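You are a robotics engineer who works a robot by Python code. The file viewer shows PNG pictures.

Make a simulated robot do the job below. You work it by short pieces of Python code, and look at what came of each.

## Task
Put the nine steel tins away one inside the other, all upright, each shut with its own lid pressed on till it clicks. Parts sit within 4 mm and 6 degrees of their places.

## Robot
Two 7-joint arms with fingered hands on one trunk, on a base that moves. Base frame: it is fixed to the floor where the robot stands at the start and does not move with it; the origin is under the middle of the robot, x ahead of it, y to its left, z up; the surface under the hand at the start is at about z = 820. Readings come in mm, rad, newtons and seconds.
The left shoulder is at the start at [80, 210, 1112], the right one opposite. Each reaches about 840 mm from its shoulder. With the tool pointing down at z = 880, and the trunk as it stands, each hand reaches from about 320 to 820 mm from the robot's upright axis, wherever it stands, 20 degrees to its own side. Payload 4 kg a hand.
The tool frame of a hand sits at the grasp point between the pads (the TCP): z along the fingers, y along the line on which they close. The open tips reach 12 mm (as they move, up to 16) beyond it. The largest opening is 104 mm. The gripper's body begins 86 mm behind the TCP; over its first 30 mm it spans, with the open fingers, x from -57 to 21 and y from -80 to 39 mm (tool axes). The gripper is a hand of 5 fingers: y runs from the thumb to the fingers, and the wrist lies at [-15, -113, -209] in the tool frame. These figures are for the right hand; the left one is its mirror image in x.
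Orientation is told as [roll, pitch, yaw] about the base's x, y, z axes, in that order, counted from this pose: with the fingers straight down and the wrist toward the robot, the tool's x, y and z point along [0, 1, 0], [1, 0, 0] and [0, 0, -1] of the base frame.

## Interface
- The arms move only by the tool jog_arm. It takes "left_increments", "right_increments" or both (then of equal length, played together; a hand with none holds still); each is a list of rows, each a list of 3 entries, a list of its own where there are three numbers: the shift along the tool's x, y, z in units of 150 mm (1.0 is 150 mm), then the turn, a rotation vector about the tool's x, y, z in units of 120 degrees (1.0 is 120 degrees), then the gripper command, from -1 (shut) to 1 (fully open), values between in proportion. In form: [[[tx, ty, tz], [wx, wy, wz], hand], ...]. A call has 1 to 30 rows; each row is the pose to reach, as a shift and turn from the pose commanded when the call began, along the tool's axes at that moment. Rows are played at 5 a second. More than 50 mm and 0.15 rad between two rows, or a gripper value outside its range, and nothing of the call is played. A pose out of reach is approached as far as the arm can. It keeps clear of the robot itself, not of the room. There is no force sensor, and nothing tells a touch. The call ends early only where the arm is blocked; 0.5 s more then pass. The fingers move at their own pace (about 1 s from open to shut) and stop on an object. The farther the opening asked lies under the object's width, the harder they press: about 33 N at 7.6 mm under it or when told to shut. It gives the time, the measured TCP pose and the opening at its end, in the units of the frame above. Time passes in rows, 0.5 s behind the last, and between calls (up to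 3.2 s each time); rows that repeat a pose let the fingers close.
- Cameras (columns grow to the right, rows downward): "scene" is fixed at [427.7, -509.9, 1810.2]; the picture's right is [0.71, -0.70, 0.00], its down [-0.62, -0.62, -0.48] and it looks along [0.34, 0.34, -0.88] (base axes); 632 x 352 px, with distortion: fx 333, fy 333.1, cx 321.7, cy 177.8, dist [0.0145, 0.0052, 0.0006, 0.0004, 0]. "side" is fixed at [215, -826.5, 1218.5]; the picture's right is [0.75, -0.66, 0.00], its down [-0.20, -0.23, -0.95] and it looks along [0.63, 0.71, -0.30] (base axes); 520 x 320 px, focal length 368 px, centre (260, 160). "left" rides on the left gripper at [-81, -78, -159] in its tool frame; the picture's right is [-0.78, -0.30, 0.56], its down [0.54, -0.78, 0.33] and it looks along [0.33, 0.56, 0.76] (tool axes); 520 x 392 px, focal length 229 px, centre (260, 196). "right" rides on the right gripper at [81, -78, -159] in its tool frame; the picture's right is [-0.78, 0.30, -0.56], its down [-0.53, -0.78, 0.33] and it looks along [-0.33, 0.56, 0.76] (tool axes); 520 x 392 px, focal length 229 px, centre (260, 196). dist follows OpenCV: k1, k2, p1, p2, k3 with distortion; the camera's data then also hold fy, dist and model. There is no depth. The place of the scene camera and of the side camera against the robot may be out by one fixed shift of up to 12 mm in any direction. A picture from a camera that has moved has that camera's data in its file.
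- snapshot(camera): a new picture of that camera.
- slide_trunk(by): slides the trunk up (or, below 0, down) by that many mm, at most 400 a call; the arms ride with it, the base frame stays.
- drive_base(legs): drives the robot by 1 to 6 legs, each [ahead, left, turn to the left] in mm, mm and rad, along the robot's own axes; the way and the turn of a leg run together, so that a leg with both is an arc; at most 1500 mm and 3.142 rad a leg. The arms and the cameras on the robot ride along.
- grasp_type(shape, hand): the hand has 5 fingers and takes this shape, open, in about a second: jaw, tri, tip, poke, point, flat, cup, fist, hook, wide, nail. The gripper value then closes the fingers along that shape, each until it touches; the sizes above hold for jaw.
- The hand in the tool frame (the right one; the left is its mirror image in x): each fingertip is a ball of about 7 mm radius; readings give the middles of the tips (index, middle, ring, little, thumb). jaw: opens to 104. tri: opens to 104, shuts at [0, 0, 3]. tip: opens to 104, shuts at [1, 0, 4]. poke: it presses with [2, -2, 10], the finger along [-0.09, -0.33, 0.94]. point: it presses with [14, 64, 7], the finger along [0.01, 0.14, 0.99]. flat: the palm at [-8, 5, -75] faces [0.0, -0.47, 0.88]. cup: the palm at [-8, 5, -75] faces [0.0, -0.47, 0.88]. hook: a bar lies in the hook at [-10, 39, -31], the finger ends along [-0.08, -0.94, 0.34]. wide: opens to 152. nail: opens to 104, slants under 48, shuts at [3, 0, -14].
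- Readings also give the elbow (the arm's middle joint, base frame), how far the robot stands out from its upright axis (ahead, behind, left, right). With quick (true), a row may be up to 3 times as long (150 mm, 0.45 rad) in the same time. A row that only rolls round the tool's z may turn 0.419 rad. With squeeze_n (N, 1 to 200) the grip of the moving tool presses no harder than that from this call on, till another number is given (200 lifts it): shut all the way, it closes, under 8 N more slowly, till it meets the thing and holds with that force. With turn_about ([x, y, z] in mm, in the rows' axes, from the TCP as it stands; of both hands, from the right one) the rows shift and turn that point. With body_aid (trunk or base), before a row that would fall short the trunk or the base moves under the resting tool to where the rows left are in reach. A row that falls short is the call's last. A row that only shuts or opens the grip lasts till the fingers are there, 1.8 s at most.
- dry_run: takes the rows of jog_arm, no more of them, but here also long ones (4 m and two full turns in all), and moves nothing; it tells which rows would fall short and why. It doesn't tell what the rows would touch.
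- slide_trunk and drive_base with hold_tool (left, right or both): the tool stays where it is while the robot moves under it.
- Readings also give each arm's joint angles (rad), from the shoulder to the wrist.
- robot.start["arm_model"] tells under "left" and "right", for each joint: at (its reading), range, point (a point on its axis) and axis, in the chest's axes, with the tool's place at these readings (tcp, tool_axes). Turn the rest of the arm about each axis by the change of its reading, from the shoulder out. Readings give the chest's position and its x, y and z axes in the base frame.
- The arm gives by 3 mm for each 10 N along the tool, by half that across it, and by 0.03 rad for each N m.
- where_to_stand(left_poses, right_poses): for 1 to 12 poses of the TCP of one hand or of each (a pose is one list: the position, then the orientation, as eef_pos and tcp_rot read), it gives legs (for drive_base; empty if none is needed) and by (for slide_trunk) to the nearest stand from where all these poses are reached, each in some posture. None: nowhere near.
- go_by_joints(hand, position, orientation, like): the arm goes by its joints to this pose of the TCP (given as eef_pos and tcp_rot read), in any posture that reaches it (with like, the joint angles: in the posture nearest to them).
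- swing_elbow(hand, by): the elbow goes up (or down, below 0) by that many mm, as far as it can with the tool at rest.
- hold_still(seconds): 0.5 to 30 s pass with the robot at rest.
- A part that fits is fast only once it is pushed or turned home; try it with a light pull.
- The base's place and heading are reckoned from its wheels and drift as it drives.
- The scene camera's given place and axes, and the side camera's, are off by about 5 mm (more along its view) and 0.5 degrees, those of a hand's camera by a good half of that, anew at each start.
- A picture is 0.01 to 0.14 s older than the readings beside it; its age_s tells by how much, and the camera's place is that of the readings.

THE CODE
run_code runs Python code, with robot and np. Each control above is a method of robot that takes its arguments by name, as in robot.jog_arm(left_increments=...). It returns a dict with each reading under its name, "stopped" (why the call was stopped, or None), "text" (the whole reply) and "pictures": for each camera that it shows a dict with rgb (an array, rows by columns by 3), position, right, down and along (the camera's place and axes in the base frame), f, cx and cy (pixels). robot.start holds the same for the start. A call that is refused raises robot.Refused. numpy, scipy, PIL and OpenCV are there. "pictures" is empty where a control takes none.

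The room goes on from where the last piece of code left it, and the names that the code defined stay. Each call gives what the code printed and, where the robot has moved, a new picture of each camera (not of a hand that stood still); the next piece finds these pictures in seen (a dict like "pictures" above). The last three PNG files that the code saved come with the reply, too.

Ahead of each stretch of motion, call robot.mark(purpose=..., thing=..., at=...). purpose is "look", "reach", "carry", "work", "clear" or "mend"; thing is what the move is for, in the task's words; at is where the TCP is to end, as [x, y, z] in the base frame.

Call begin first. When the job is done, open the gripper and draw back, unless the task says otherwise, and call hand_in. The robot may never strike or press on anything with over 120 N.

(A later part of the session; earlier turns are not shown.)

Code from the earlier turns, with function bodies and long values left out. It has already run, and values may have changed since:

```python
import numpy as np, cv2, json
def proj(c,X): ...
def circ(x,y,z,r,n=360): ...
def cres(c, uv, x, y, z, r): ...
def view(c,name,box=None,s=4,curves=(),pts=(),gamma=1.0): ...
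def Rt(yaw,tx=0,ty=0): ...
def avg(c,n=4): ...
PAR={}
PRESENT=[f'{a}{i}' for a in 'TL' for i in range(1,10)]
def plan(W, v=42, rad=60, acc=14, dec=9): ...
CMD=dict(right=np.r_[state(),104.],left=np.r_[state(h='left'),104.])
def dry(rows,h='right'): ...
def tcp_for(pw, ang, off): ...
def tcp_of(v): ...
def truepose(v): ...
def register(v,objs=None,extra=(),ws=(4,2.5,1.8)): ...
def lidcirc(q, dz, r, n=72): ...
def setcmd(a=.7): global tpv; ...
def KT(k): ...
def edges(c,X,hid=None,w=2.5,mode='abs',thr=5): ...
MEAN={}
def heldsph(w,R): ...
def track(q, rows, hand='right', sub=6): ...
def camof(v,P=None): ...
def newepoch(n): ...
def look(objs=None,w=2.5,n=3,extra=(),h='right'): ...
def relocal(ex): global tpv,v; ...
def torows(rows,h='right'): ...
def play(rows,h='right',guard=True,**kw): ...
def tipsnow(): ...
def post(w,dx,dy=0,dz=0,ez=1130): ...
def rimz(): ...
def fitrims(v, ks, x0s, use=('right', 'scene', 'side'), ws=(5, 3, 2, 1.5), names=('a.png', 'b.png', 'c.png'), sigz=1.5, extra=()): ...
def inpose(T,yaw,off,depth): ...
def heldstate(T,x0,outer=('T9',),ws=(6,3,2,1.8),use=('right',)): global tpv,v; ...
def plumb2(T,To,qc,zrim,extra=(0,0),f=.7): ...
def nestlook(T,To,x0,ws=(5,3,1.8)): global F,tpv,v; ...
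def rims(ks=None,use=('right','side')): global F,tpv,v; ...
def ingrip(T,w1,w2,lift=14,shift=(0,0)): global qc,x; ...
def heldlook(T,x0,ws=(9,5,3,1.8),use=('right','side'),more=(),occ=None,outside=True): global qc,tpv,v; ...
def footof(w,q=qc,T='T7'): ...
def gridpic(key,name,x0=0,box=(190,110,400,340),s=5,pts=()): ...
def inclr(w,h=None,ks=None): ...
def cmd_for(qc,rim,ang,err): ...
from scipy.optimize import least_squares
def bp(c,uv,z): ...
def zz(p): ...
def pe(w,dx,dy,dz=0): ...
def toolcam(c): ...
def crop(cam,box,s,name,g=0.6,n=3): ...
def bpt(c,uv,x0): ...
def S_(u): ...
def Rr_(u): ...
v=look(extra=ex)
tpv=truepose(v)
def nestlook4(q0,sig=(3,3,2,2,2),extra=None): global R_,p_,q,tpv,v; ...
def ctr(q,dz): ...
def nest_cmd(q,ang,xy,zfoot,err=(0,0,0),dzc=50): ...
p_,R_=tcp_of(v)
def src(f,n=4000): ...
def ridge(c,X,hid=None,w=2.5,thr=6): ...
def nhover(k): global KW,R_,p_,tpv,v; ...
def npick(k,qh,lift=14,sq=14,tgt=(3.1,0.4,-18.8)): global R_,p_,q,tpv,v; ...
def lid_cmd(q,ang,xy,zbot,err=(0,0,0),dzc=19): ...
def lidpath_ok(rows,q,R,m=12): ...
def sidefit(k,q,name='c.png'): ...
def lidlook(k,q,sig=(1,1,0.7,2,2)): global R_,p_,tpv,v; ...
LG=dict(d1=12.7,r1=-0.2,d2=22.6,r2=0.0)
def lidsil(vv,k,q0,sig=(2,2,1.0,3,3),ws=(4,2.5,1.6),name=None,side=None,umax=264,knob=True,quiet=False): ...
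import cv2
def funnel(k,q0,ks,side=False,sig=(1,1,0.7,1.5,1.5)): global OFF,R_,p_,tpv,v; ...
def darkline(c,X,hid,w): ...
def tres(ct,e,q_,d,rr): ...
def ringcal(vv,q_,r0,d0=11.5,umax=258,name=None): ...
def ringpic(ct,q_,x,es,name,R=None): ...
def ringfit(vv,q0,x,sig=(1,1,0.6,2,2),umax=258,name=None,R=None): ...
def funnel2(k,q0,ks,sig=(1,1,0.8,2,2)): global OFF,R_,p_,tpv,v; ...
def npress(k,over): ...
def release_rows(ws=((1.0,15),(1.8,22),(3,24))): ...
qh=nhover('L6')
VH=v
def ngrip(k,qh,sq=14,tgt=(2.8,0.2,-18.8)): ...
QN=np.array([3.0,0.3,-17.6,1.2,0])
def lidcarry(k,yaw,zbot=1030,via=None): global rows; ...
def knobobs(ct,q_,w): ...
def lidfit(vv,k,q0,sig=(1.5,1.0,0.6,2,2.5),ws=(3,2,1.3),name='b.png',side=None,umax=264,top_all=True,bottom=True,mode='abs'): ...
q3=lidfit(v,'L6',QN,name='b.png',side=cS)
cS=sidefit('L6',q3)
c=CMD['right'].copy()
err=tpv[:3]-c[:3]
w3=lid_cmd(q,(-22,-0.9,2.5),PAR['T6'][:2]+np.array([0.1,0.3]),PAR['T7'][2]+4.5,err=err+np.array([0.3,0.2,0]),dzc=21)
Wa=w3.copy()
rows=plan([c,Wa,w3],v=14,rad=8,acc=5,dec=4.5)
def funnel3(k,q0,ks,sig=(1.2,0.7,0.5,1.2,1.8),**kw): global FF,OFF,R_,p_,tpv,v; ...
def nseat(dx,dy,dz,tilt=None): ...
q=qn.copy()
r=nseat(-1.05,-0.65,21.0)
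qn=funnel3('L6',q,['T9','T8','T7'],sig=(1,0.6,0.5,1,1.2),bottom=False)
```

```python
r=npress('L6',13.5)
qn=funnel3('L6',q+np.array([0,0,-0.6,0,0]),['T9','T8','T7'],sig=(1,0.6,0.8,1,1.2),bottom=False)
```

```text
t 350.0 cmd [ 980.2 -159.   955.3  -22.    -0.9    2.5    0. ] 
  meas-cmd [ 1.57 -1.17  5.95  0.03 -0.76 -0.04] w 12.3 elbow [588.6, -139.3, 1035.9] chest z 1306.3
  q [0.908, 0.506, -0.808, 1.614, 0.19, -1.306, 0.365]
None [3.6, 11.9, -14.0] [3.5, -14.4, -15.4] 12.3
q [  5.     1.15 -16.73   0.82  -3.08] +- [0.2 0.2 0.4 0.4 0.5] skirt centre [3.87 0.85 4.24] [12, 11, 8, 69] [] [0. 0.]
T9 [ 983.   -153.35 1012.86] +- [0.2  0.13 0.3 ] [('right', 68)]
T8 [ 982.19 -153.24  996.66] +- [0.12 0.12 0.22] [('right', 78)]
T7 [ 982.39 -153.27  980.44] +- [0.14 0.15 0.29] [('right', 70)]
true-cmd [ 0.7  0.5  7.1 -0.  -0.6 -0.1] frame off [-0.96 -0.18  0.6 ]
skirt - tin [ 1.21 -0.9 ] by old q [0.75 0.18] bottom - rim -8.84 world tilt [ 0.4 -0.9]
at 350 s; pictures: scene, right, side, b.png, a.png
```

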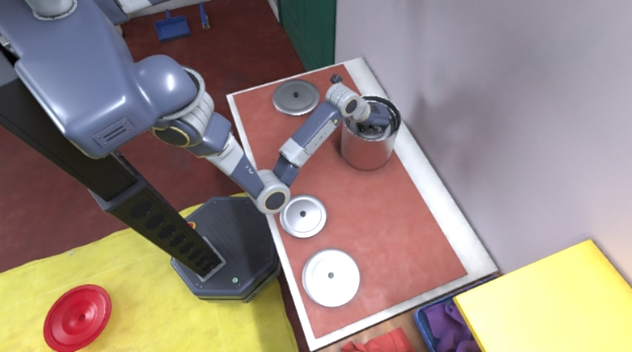

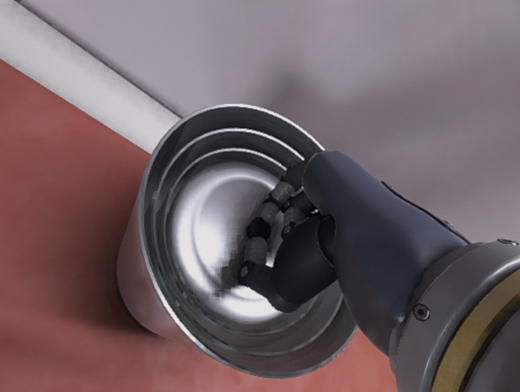

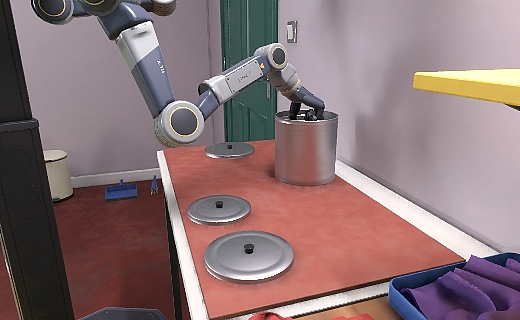

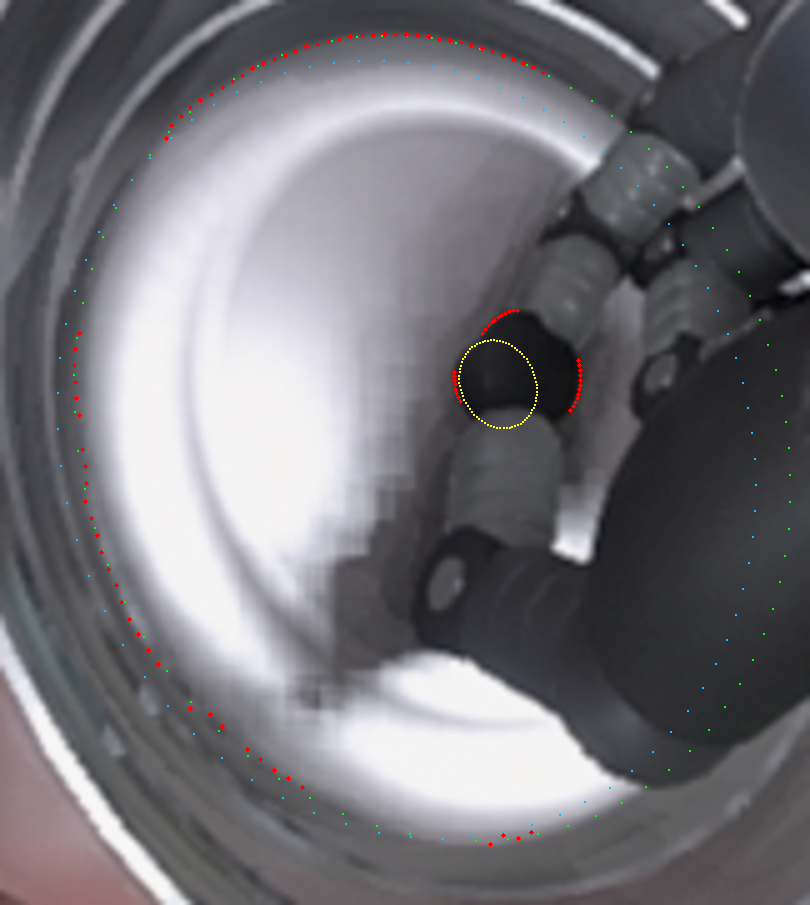

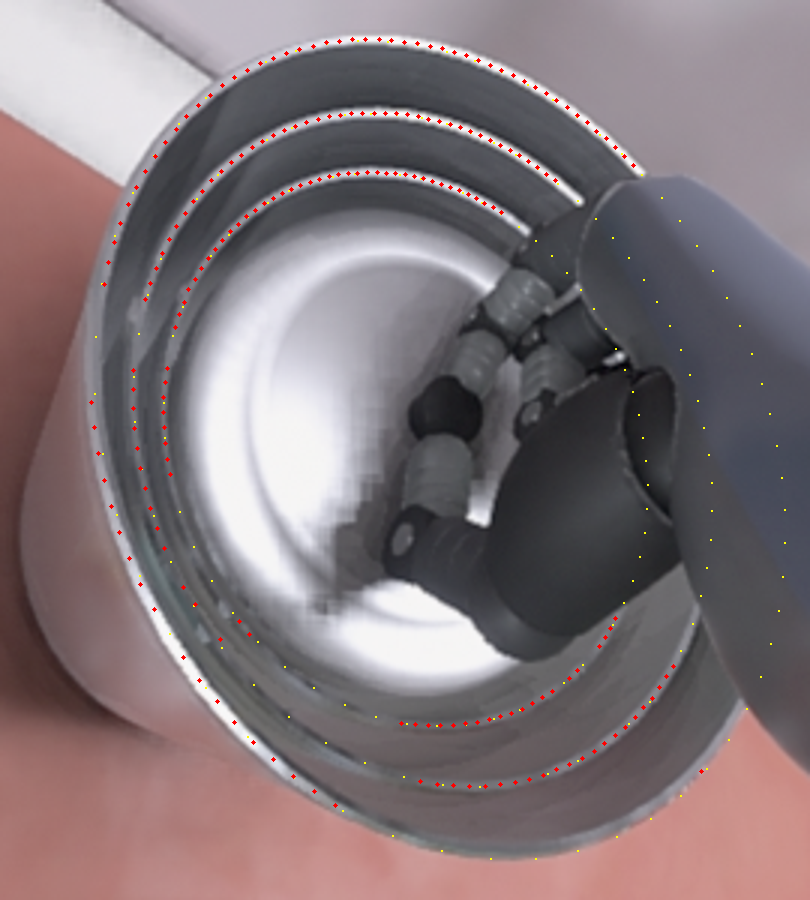

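```python
def npull(unload,up=3.5):
    c=CMD['right'].copy(); z0=c[2]+unload
    rows=[np.r_[c[:2],z,c[3:]] for z in (c[2]+unload*.4,c[2]+unload*.85,z0+up*.55,z0+up)]
    r=play(np.array(rows)); print(r['stopped'], r['right_fingertips'][0], r['right_fingertips'][4], r['right_width'])
    return r
r=npull(9.6)
qn=funnel3('L6',q+np.array([0,0,0.5,0,0]),['T9','T8','T7'],sig=(1,0.6,0.8,1,1.2),bottom=False)
```

```text
t 351.3 cmd [ 980.2 -159.   968.4  -22.    -0.9    2.5    0. ] 
  meas-cmd [ 1.67 -1.17 -7.15 -0.04  0.15 -0.09] w 10.9 elbow [591.3, -137.8, 1037.3] chest z 1306.5
  q [0.902, 0.513, -0.803, 1.621, 0.195, -1.332, 0.365]
None [3.5, 12.0, -12.9] [3.3, -15.1, -14.7] 10.9
q [  5.4    1.93 -13.6    0.62  -1.16] +- [0.1 0.1 0.3 0.4 0.6] skirt centre [4.98 1.7  7.39] [12, 10, 78] [] [0. 0.]
T9 [ 983.16 -153.38 1012.81] +- [0.23 0.13 0.33] [('right', 66)]
T8 [ 982.42 -153.24  996.57] +- [0.12 0.13 0.21] [('right', 78)]
T7 [ 982.64 -153.28  980.39] +- [0.14 0.15 0.29] [('right', 75)]
true-cmd [ 1.   0.1 -5.5  0.1  0.3 -0.3] frame off [-0.72 -0.19  0.53]
skirt - tin [ 2.52 -0.46] by old q [ 0.82 -0.16] bottom - rim -11.37 world tilt [0.4 1. ]
at 352 s; pictures: scene, side, b.png, a.png
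```

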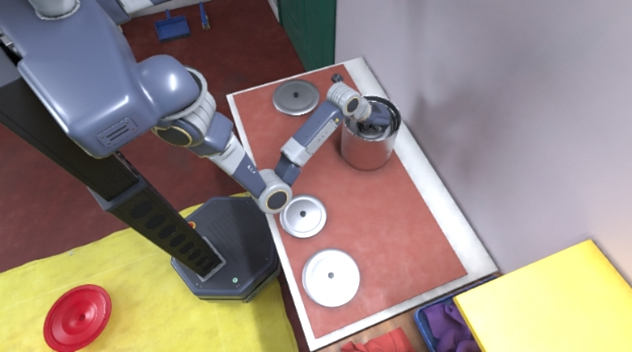

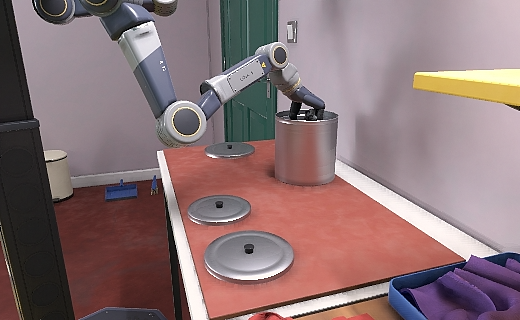

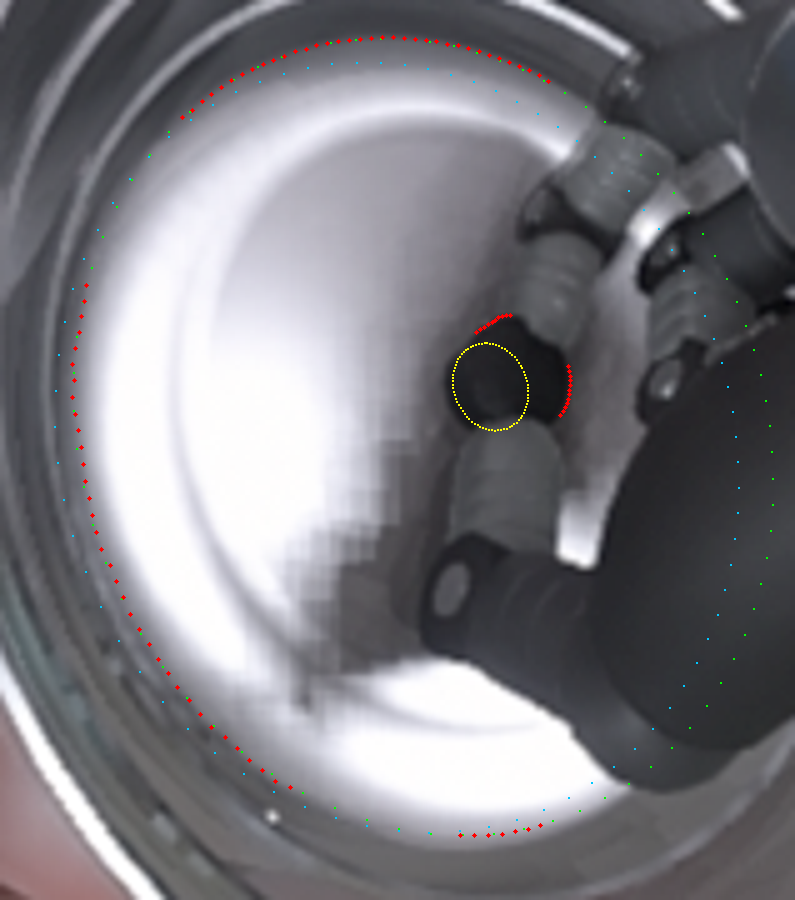

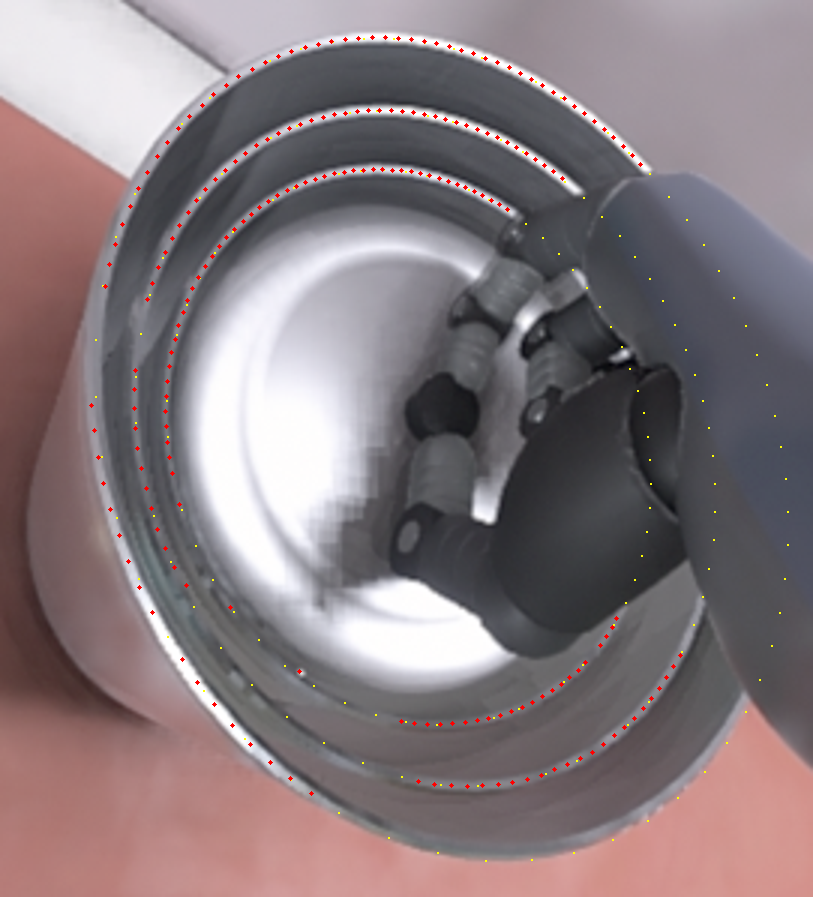

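```python
c=CMD['right'].copy()
robot.mark(purpose='clear',thing='lid 6, now on tin 6',at=[980.,-159.,1030.])
rows=[np.r_[c[:2],c[2]+dz,c[3:6],w] for dz,w in ((-2.5,0),(-3.2,14),(-2.5,22),(-1,24),(6,25),(20,27),(38,28),(53,28),(62,28),(65,28))]
rows=np.array(rows); rows[5:,5]=[2.0,1.3,0.6,0.1,0]; rows[5:,4]=[-0.7,-0.4,-0.2,0,0]
r=play(rows,squeeze_n=200); print(r['stopped'], r['right_fingertips'][0], r['right_fingertips'][4], r['right_width'])
def toplook(ks,k):
    global v,tpv,p_,R_,FF,OFF
    v=look(); register(v); tpv=truepose(v); p_,R_=tcp_of(v); print('true-cmd',np.round(tpv-CMD['right'][:6],1))
    FF=fitrims(v,ks,[PAR[t] for t in ks],use=('right',),names=('a.png',),sigz=.25,ws=(3,2,1.5))
    T='T'+k[1]; cR=camof(v); kx=np.r_[PAR[T][:2],PAR[T][2]+15.0]
    for w_ in (4,2.5,1.8):
        X=circ(kx[0],kx[1],kx[2]-0.5,9.2,60); e=edges(cR,X,None,w_,'up'); an=np.degrees(np.arctan2(*(e-e.mean(0))[:,::-1].T)); e=e[np.abs(an)<105]
        kx[:2]=least_squares(lambda p:cres(cR,e,p[0],p[1],kx[2]-.5,9.2),kx[:2]+1e-3,loss='soft_l1').x
    print('knob',np.round(kx,2),len(e),'knob - next rim',np.round(kx[:2]-FF[ks[-1]][:2],2))
    pp=proj(cR,circ(*kx,PAR[k][2]+14,40)); box=np.r_[pp.min(0),pp.max(0)+8]
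    view(cR,'b.png',box=box,s=int(1000/(box[3]-box[1])),curves=[circ(kx[0],kx[1],kx[2]-.5,9.2,40),circ(kx[0],kx[1],kx[2]-12.7,PAR[k][2]-.2,90),(circ(*FF[ks[-1]][:3],PAR[ks[-1]][3]+1.25,90),2)],gamma=0.7)
    return kx
kx=toplook(['T9','T8','T7'],'L6')
tg={'in':([983,-154,975],(-30,-15,0)),'up':([983,-154,1050],(-30,-15,0)),'L7':([660,-181,833],(-60,-45,-30,-10)),'L8':([589,-374,833],(-85,-70,-55)),'L9':([975,196,833],(15,30))}
for dx,dy in ((-130,0),(-150,10),(-150,40),(-170,30),(-170,60),(-190,60)):
    s=f'{dx},{dy}: '
    for k,(p,ys) in tg.items():
        best=None
        for y in ys:
            e,m,q_,el=pe(np.r_[p,y,0,0],dx,dy); sc=-e+min(m,0.8)*10
            if best is None or sc>best[0]: best=(sc,y,e,m,q_)
        s+=f'{k} y{best[1]} e{best[2]:.0f} m{best[3]:.1f} '+(str(best[4]) if k in('L8','L9') else '')+'| '
    print(s)
```

```text
t 354.3 cmd [ 980.2 -159.  1033.4  -22.     0.     0.    28. ] 
  meas-cmd [ 0.87  0.93 -4.15 -0.17  0.06  0.4 ] w 27.0 elbow [629.3, -166.4, 1061.6] chest z 1306.5
  q [0.843, 0.684, -0.77, 1.688, 0.26, -1.555, 0.419]
None [2.9, 21.1, -12.7] [2.6, -22.2, -15.2] 27.0
true-cmd [ 0.6  1.9 -2.4  0.1  0.1  0.3]
T9 [ 983.42 -153.36 1012.5 ] +- [0.25 0.16 0.46] [('right', 58)]
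T8 [ 982.31 -153.41  996.22] +- [0.15 0.16 0.27] [('right', 93)]
T7 [ 982.47 -153.52  979.9 ] +- [0.16 0.18 0.27] [('right', 96)]
knob [ 983.01 -152.64  979.2 ] 33 knob - next rim [0.54 0.87]
-130,0: in y-30 e0 m0.8 | up y-15 e0 m0.8 | L7 y-60 e0 m0.3 | L8 y-85 e0 m0.1 [ 1.8  1.2 -2.2  1.6  0.4 -1.1  2. ]| L9 y15 e0 m0.5 [-0.1  1.  -1.1  0.5  0.6 -0.6  0.5]| 
-150,10: in y-30 e0 m0.9 | up y-15 e0 m0.8 | L7 y-60 e0 m0.4 | L8 y-85 e0 m0.2 [ 1.7  1.1 -2.2  1.5  0.4 -1.1  1.9]| L9 y15 e0 m0.3 [-0.2  1.  -1.1  0.3  0.7 -0.6  0.4]| 
-150,40: in y-30 e0 m0.8 | up y-30 e0 m0.8 | L7 y-60 e0 m0.3 | L8 y-85 e0 m0.8 [ 1.1  0.2 -0.2  1.4 -0.3 -1.1  0.6]| L9 y15 e0 m0.4 [-0.1  1.  -1.1  0.4  0.7 -0.6  0.3]| 
-170,30: in y-30 e0 m0.7 | up y-30 e0 m0.8 | L7 y-60 e0 m0.4 | L8 y-85 e0 m0.8 [ 1.1  0.2 -0.2  1.4 -0.4 -1.1  0.7]| L9 y15 e0 m-0.0 [-0.3  1.1 -1.   0.   0.9 -0.5  0.1]| 
-170,60: in y-30 e0 m0.6 | up y-30 e0 m0.7 | L7 y-60 e0 m0.3 | L8 y-85 e0 m0.8 [ 1.1  0.3 -0.2  1.3 -0.3 -1.1  0.7]| L9 y15 e0 m0.2 [-0.1  1.1 -1.   0.2  0.9 -0.5  0.1]| 
-190,60: in y-30 e0 m0.4 | up y-30 e0 m0.6 | L7 y-60 e0 m0.3 | L8 y-85 e0 m0.8 [ 1.1  0.3 -0.3  1.3 -0.3 -1.1  0.8]| L9 y15 e15 m-0.0 [-0.2  1.1 -1.   0.   1.  -0.5 -0. ]|
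at 354 s; pictures: scene, right, side, a.png, b.png
```

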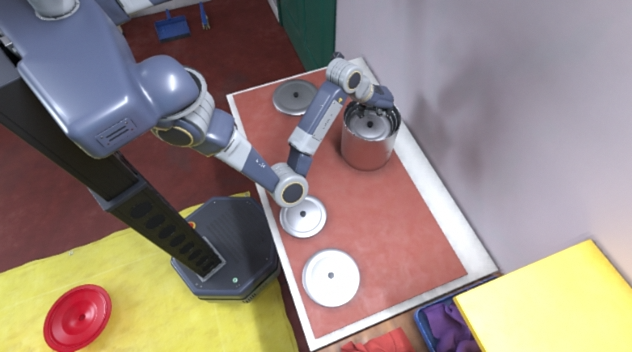

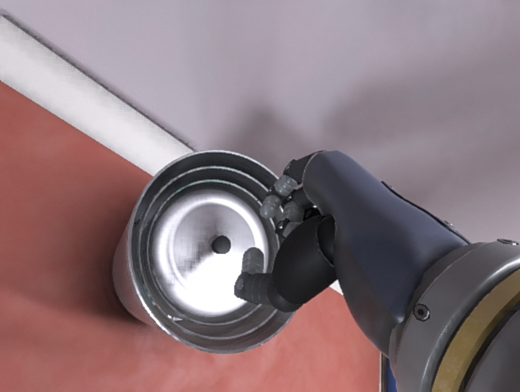

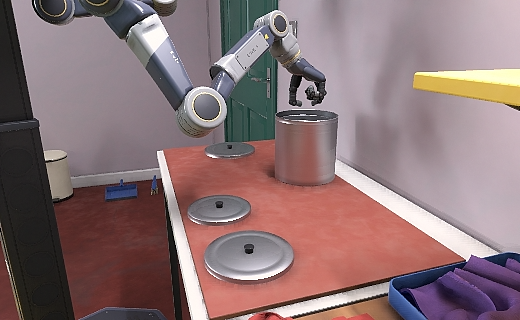

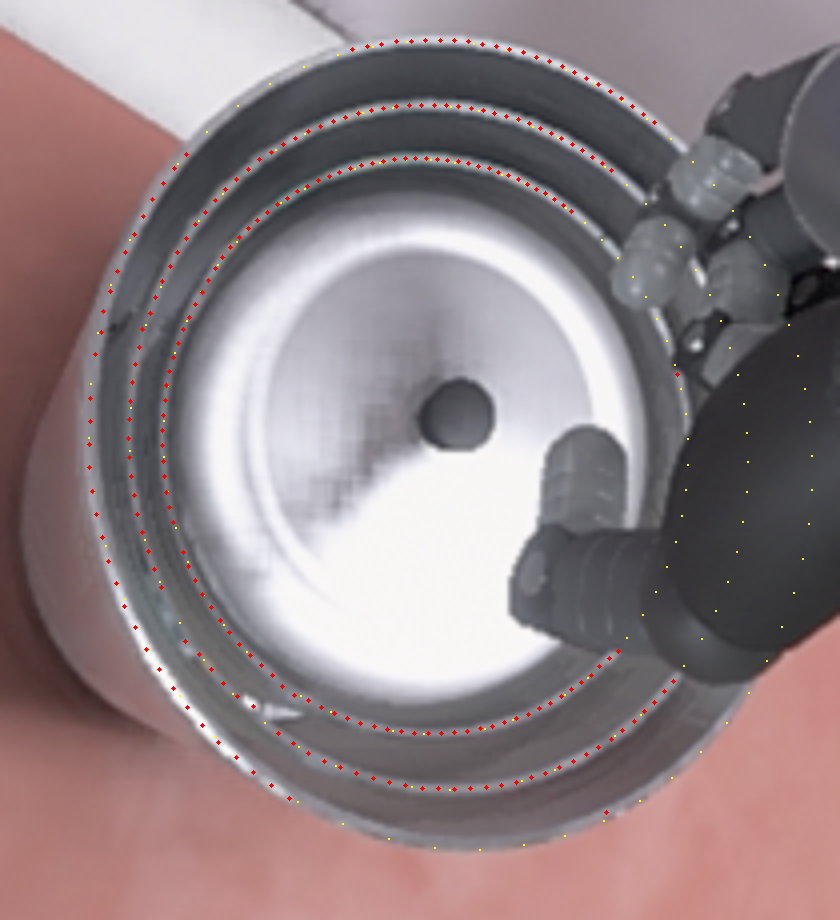

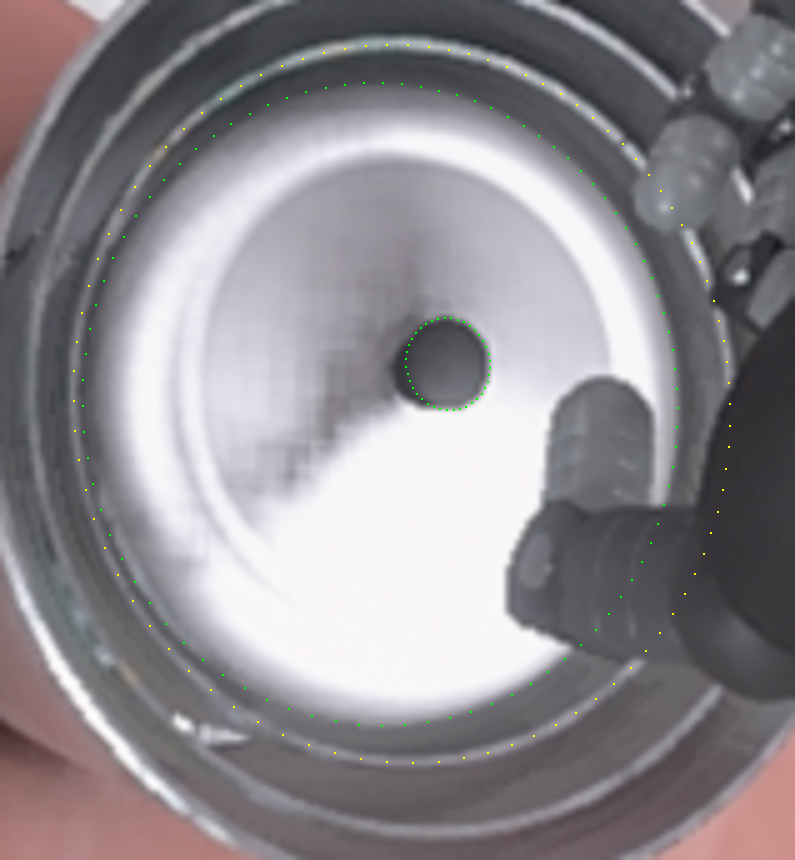

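```python
PAR['T6'][:2]=(983.8,-152.3)
robot.mark(purpose='reach',thing='knob of lid 7 (counted from the smallest)',at=[658.,-183.,833.])
r=robot.drive_base(legs=[[-150,35,0]]); LAST=r
print(r['stopped'], r['right_eef_pos'], r['right_tcp_rot'], r['robot x, y, heading'])
CMD['right'][:2]+=(-150,35)
newepoch(5); relocal([])
print(np.round(tpv,2), CMD['right'])
```

```text
None [832.5, -119.3, 1029.3] [0.001, 0.001, -0.386] [292.7, 223.5, -0.008]
ep5 [0.11 2.17 0.  ] [ 0.58 -0.34 -0.86 -0.    0.   -0.  ] true [ 831.6 -118.6 1030.3  -21.9    0.1   -0. ] px 0.17423424038484436
[ 831.59 -118.58 1030.31  -21.89    0.07   -0.01] [ 830.23 -124.03 1033.35  -22.      0.      0.     28.  ]
at 356 s; pictures: scene, right, left, side, a.png
```

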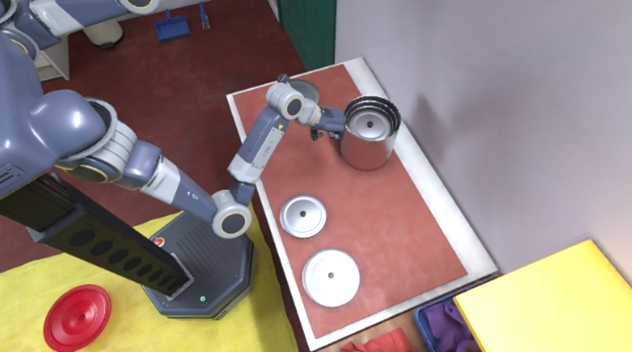

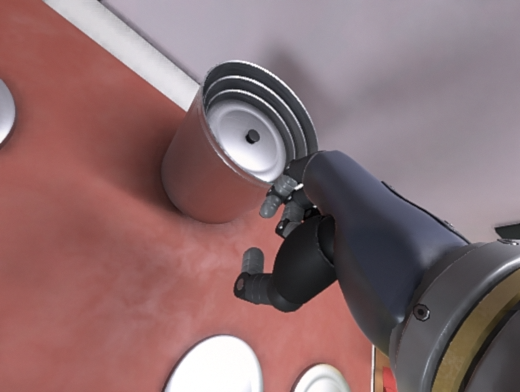

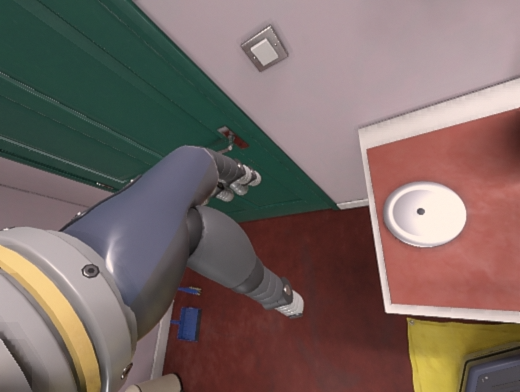

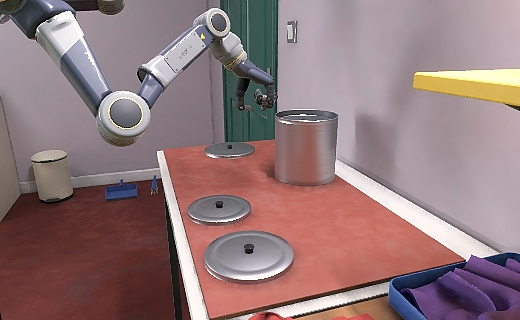

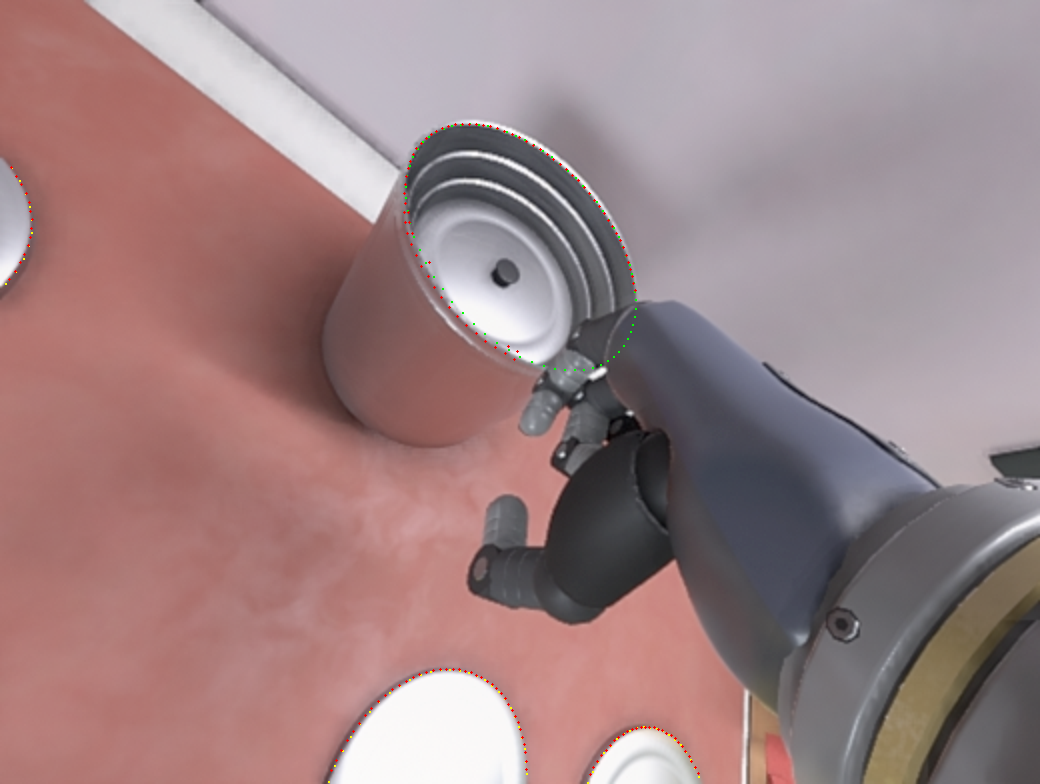

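```python
CMD['right'][:3]=tpv[:3]+np.array([0,-0.5,0.3])
c=CMD['right'].copy()
def hoverrows(k,yaw,start=None,pre=()):
    c=CMD['right'].copy() if start is None else start
    ang=(yaw,0,0); hov=np.r_[tcp_for(KT(k),ang,[2.8,0.2,8]),ang,28]
    u=hov[:2]-c[:2]; L=np.linalg.norm(u); u/=L
    return plan([c,*pre,np.r_[hov[:2]-u*min(40,L*.15),hov[2]+50,yaw+(c[3]-yaw)*.12,0,0,28],hov],v=44,rad=45,acc=12,dec=9)
for k,ys in (('L7',(-25,-35,-50)),('L8',(-55,-65,-75)),('L9',(5,15))):
    for y in ys:
        rows=hoverrows(k,y); full=np.vstack([rows,rows[-1]-np.array([0,0,28,0,0,0,0])])
        d=robot.dry_run(right_increments=torows(full)) if False else None
        print(k,y,len(rows),end=' '); dry(full)
        tr=track(np.array(LAST['right_joint angles']),full); print('   ',np.round(tr[-1][4:],2))
```

```text
L7 -25 10 every row is in reach
right fingertips at the last pose, as now bent (base frame): [[679.0, -191.0, 843.0], [653.0, -192.0, 878.0], [642.0, -204.0, 886.0], [637.0, -214.0, 892.0], [640.0, -174.0, 845.0]]
    [   1.46   -0.16   -0.63    1.73    0.19   -1.02   -0.49 1011.13]
L7 -35 10 every row is in reach
right fingertips at the last pose, as now bent (base frame): [[678.0, -194.0, 843.0], [651.0, -190.0, 878.0], [639.0, -201.0, 886.0], [631.0, -209.0, 892.0], [642.0, -170.0, 845.0]]
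    [   1.4    -0.19   -0.63    1.75    0.02   -0.96   -0.22 1013.21]
L7 -50 10 every row is in reach
right fingertips at the last pose, as now bent (base frame): [[674.0, -198.0, 843.0], [649.0, -187.0, 878.0], [635.0, -195.0, 886.0], [625.0, -201.0, 892.0], [646.0, -166.0, 845.0]]
    [   1.31   -0.2    -0.66    1.75   -0.27   -0.97    0.24 1013.68]
L8 -55 14 every row is in reach
right fingertips at the last pose, as now bent (base frame): [[601.0, -392.0, 843.0], [577.0, -379.0, 878.0], [562.0, -385.0, 886.0], [552.0, -391.0, 892.0], [576.0, -358.0, 845.0]]
    [   1.59    0.21   -0.55    1.43    0.18   -0.97   -0.11 1007.94]
L8 -65 14 every row is in reach
right fingertips at the last pose, as now bent (base frame): [[598.0, -394.0, 843.0], [577.0, -377.0, 878.0], [561.0, -381.0, 886.0], [550.0, -384.0, 892.0], [579.0, -355.0, 845.0]]
    [   1.54    0.2    -0.55    1.45    0.01   -0.98    0.16 1007.23]
L8 -75 14 every row is in reach
right fingertips at the last pose, as now bent (base frame): [[594.0, -395.0, 843.0], [577.0, -375.0, 878.0], [560.0, -376.0, 886.0], [549.0, -377.0, 892.0], [582.0, -354.0, 845.0]]
    [   1.49    0.2    -0.56    1.45   -0.15   -1.02    0.44 1007.3 ]
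L9 5 13 every row is in reach
right fingertips at the last pose, as now bent (base frame): [[997.0, 197.0, 844.0], [974.0, 183.0, 879.0], [971.0, 167.0, 887.0], [971.0, 155.0, 893.0], [954.0, 192.0, 846.0]]
    [  -0.14    0.96   -0.86    0.41    0.36   -0.67    0.58 1121.79]
L9 15 14 every row is in reach
right fingertips at the last pose, as now bent (base frame): [[996.0, 200.0, 844.0], [976.0, 183.0, 879.0], [976.0, 166.0, 887.0], [978.0, 155.0, 893.0], [955.0, 188.0, 846.0]]
    [  -0.1     0.96   -0.85    0.4     0.55   -0.61    0.24 1122.39]
at 356 s; pictures: scene, side
```

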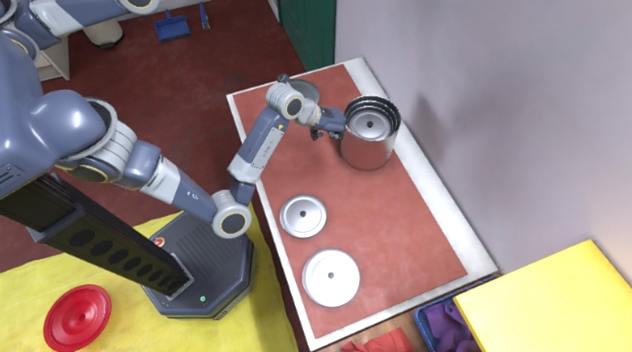

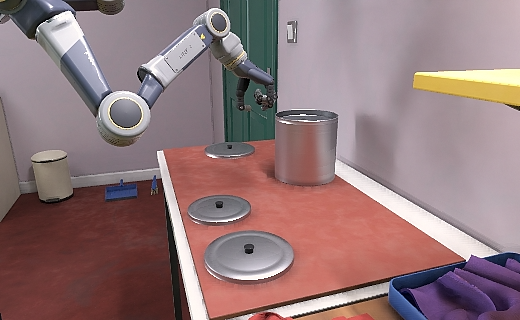

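```python
rows=hoverrows('L7',-33)
r=play(rows)
print(r['stopped'], r['right_fingertips'], r['right_width'])
qh=nhover('L7'); VH=v
qs=lidfit(v,'L7',qh,name='a.png',umax=262)
```

```text
t 359.2 cmd [ 658.4 -183.6  860.2  -33.     0.     0.    28. ] 
  meas-cmd [ 0.17  0.34 -0.85  0.23  0.29  0.11] w 27.0 elbow [345.2, 73.2, 1010.5] chest z 1307.3
  q [1.365, -0.159, -0.602, 1.826, 0.056, -1.068, -0.241]
None [[2.9, 21.1, -12.7], [-8.8, -2.3, -47.6], [-25.4, -7.2, -56.9], [-36.2, -7.7, -61.9], [2.6, -22.2, -15.2]] 27.0
in hand [ 2.44 -0.62  7.97 -0.58  0.03] +- [0.1 0.1 0.2 0.3 0.3] bottom centre [ 2.45 -0.39 30.47] n [119, 8, 7]
true-cmd [0.6 0.1 0.1 0.4 0.2 0. ] knob [ 659.8 -181.1  852.3] was [ 660.1 -181.4  852.2]
q [ 2.15 -0.32  8.56 -0.5  -0.8 ] +- [0.2 0.1 0.3 0.4 0.6] skirt centre [ 1.85 -0.14 29.56] [12, 9, 8, 73, 17] [] [0. 0.]
at 359 s; pictures: scene, right, side, b.png, a.png
```

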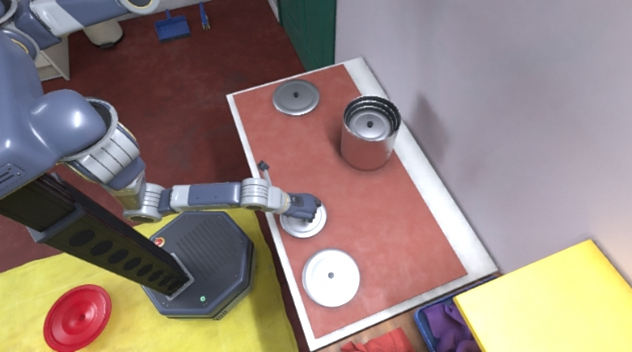

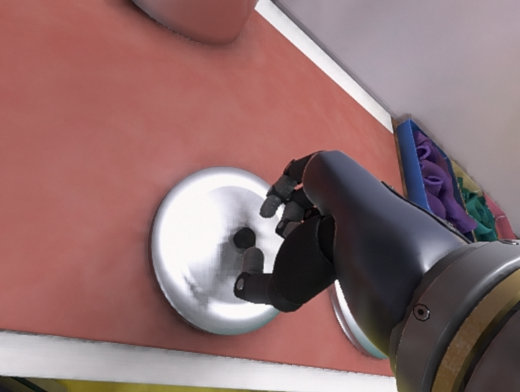

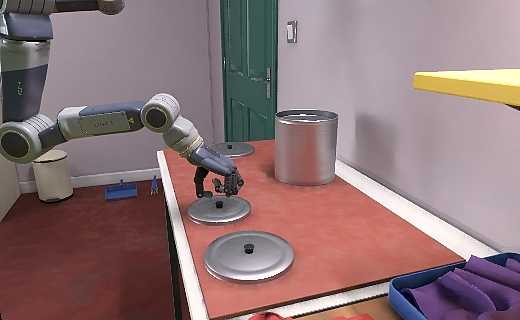

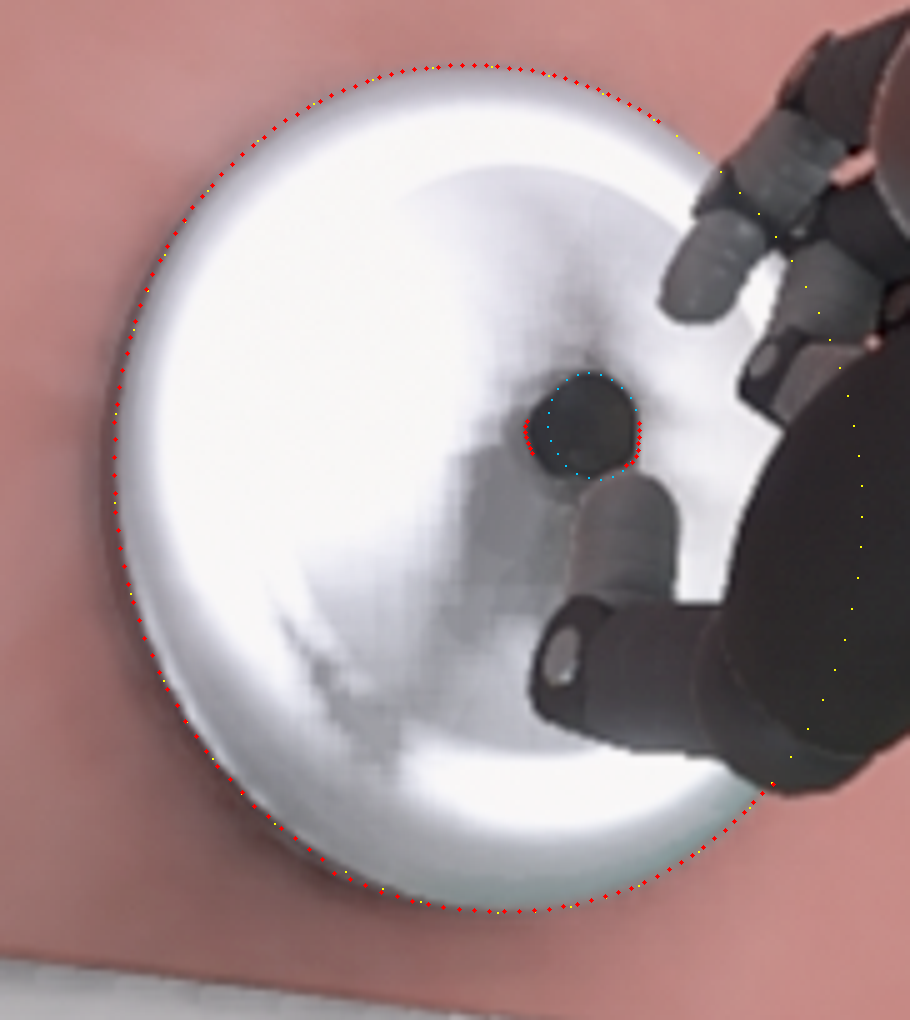

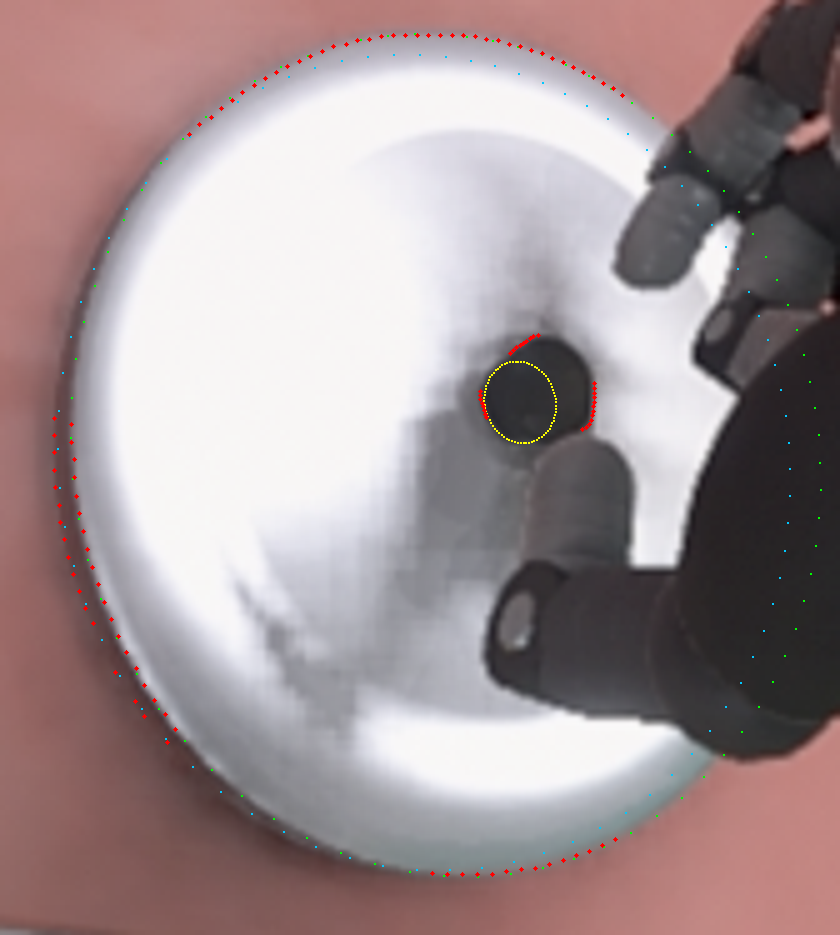

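```python
def lidcarry(k,yaw,zbot=1030):
    global rows
    T='T'+k[1]; R=PAR[k][2]; c=CMD['right'].copy()
    w1=lid_cmd(QN,(yaw,-1.0,0),PAR[T][:2],zbot,err=(-0.5,0,0))
    u=(w1[:2]-c[:2]); L=np.linalg.norm(u); u/=L; far=88+R+48
    f=lambda s: c[3:6]+(w1[3:6]-c[3:6])*s
    d2=max(L-far,30)
    W=[c,np.r_[c[:2]+u*min(8,d2*.1),c[2]+30,f(0.02),0],np.r_[c[:2]+u*d2,w1[2]+7,f(0.25+0.5*d2/L),0],w1]
    rows=plan(W,v=38,rad=60,acc=8,dec=9)
    return lidpath_ok(rows,QN,R)
def takelid(k,yaw,zbot=1030):
    global q,cS,r
    ok=ngrip(k,qh,tgt=(2.4,0.2,-18.8))
    if not ok: print('NOT GRIPPED'); return
    if k in PRESENT: PRESENT.remove(k)
    ok=lidcarry(k,yaw,zbot); print(len(rows),ok)
    if not ok: return
    robot.mark(purpose='carry',thing=f'lid {k[1]} onto tin {k[1]} (counted from the smallest)',at=[982.,-157.,float(round(PAR['T'+k[1]][2]-3))])
    r=play(rows); print(r['stopped'], r['right_fingertips'][0], r['right_fingertips'][4], r['right_width'])
    lidlook(k,QN)
    cS=camof(dict(cam='side',c=avg('side',4)))
    q=lidfit(v,k,QN,name='a.png')
    q=lidfit(v,k,q,name='b.png',side=cS)
    sidefit(k,q)
takelid('L7',-20)
```

```text
t 361.7 cmd [ 657.8 -183.2  834.   -33.     0.     0.     0. ] 
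  meas-cmd [ 0.93  0.95 -0.68 -0.12 -0.    0.11] w 13.6 elbow [349.6, 82.6, 1012.1] chest z 1307.2
  q [1.407, -0.187, -0.621, 1.752, 0.058, -0.972, -0.274]
None [2.8, 11.6, -15.0] [3.4, -16.2, -15.3] 13.6
16 True
t 365.5 cmd [ 982.8 -155.9 1034.9  -20.    -1.     0.     0. ] 
  meas-cmd [ 1.16 -2.26 -1.9  -0.17 -0.15  0.06] w 11.0 elbow [580.3, -133.9, 1144.4] chest z 1304.8
  q [0.562, 1.075, -0.679, 0.92, 0.394, -1.197, 0.34]
None [2.8, 11.9, -13.2] [2.0, -15.0, -15.1] 11.0
true-cmd [ 0.6  0.3  0.1  0.1 -0.1  0. ] lid centre [ 984.4 -152.8 1033.6] bottom [ 984.4 -152.8 1030.1]
q [  1.79  -0.22 -17.33   1.86  -0.22] +- [0.1 0.1 0.3 0.4 0.5] skirt centre [ 1.71 -0.91  3.66] [12, 10, 8, 67, 35] [] [0. 0.]
q [  1.89  -0.25 -17.37   1.33  -1.57] +- [0.1 0.1 0.2 0.3 0.3] skirt centre [ 1.32 -0.74  3.61] [12, 10, 8, 66, 32] [61, 93] [ 0.1 -0.2]
at 365 s; pictures: scene, right, side, a.png, b.png, c.png
```

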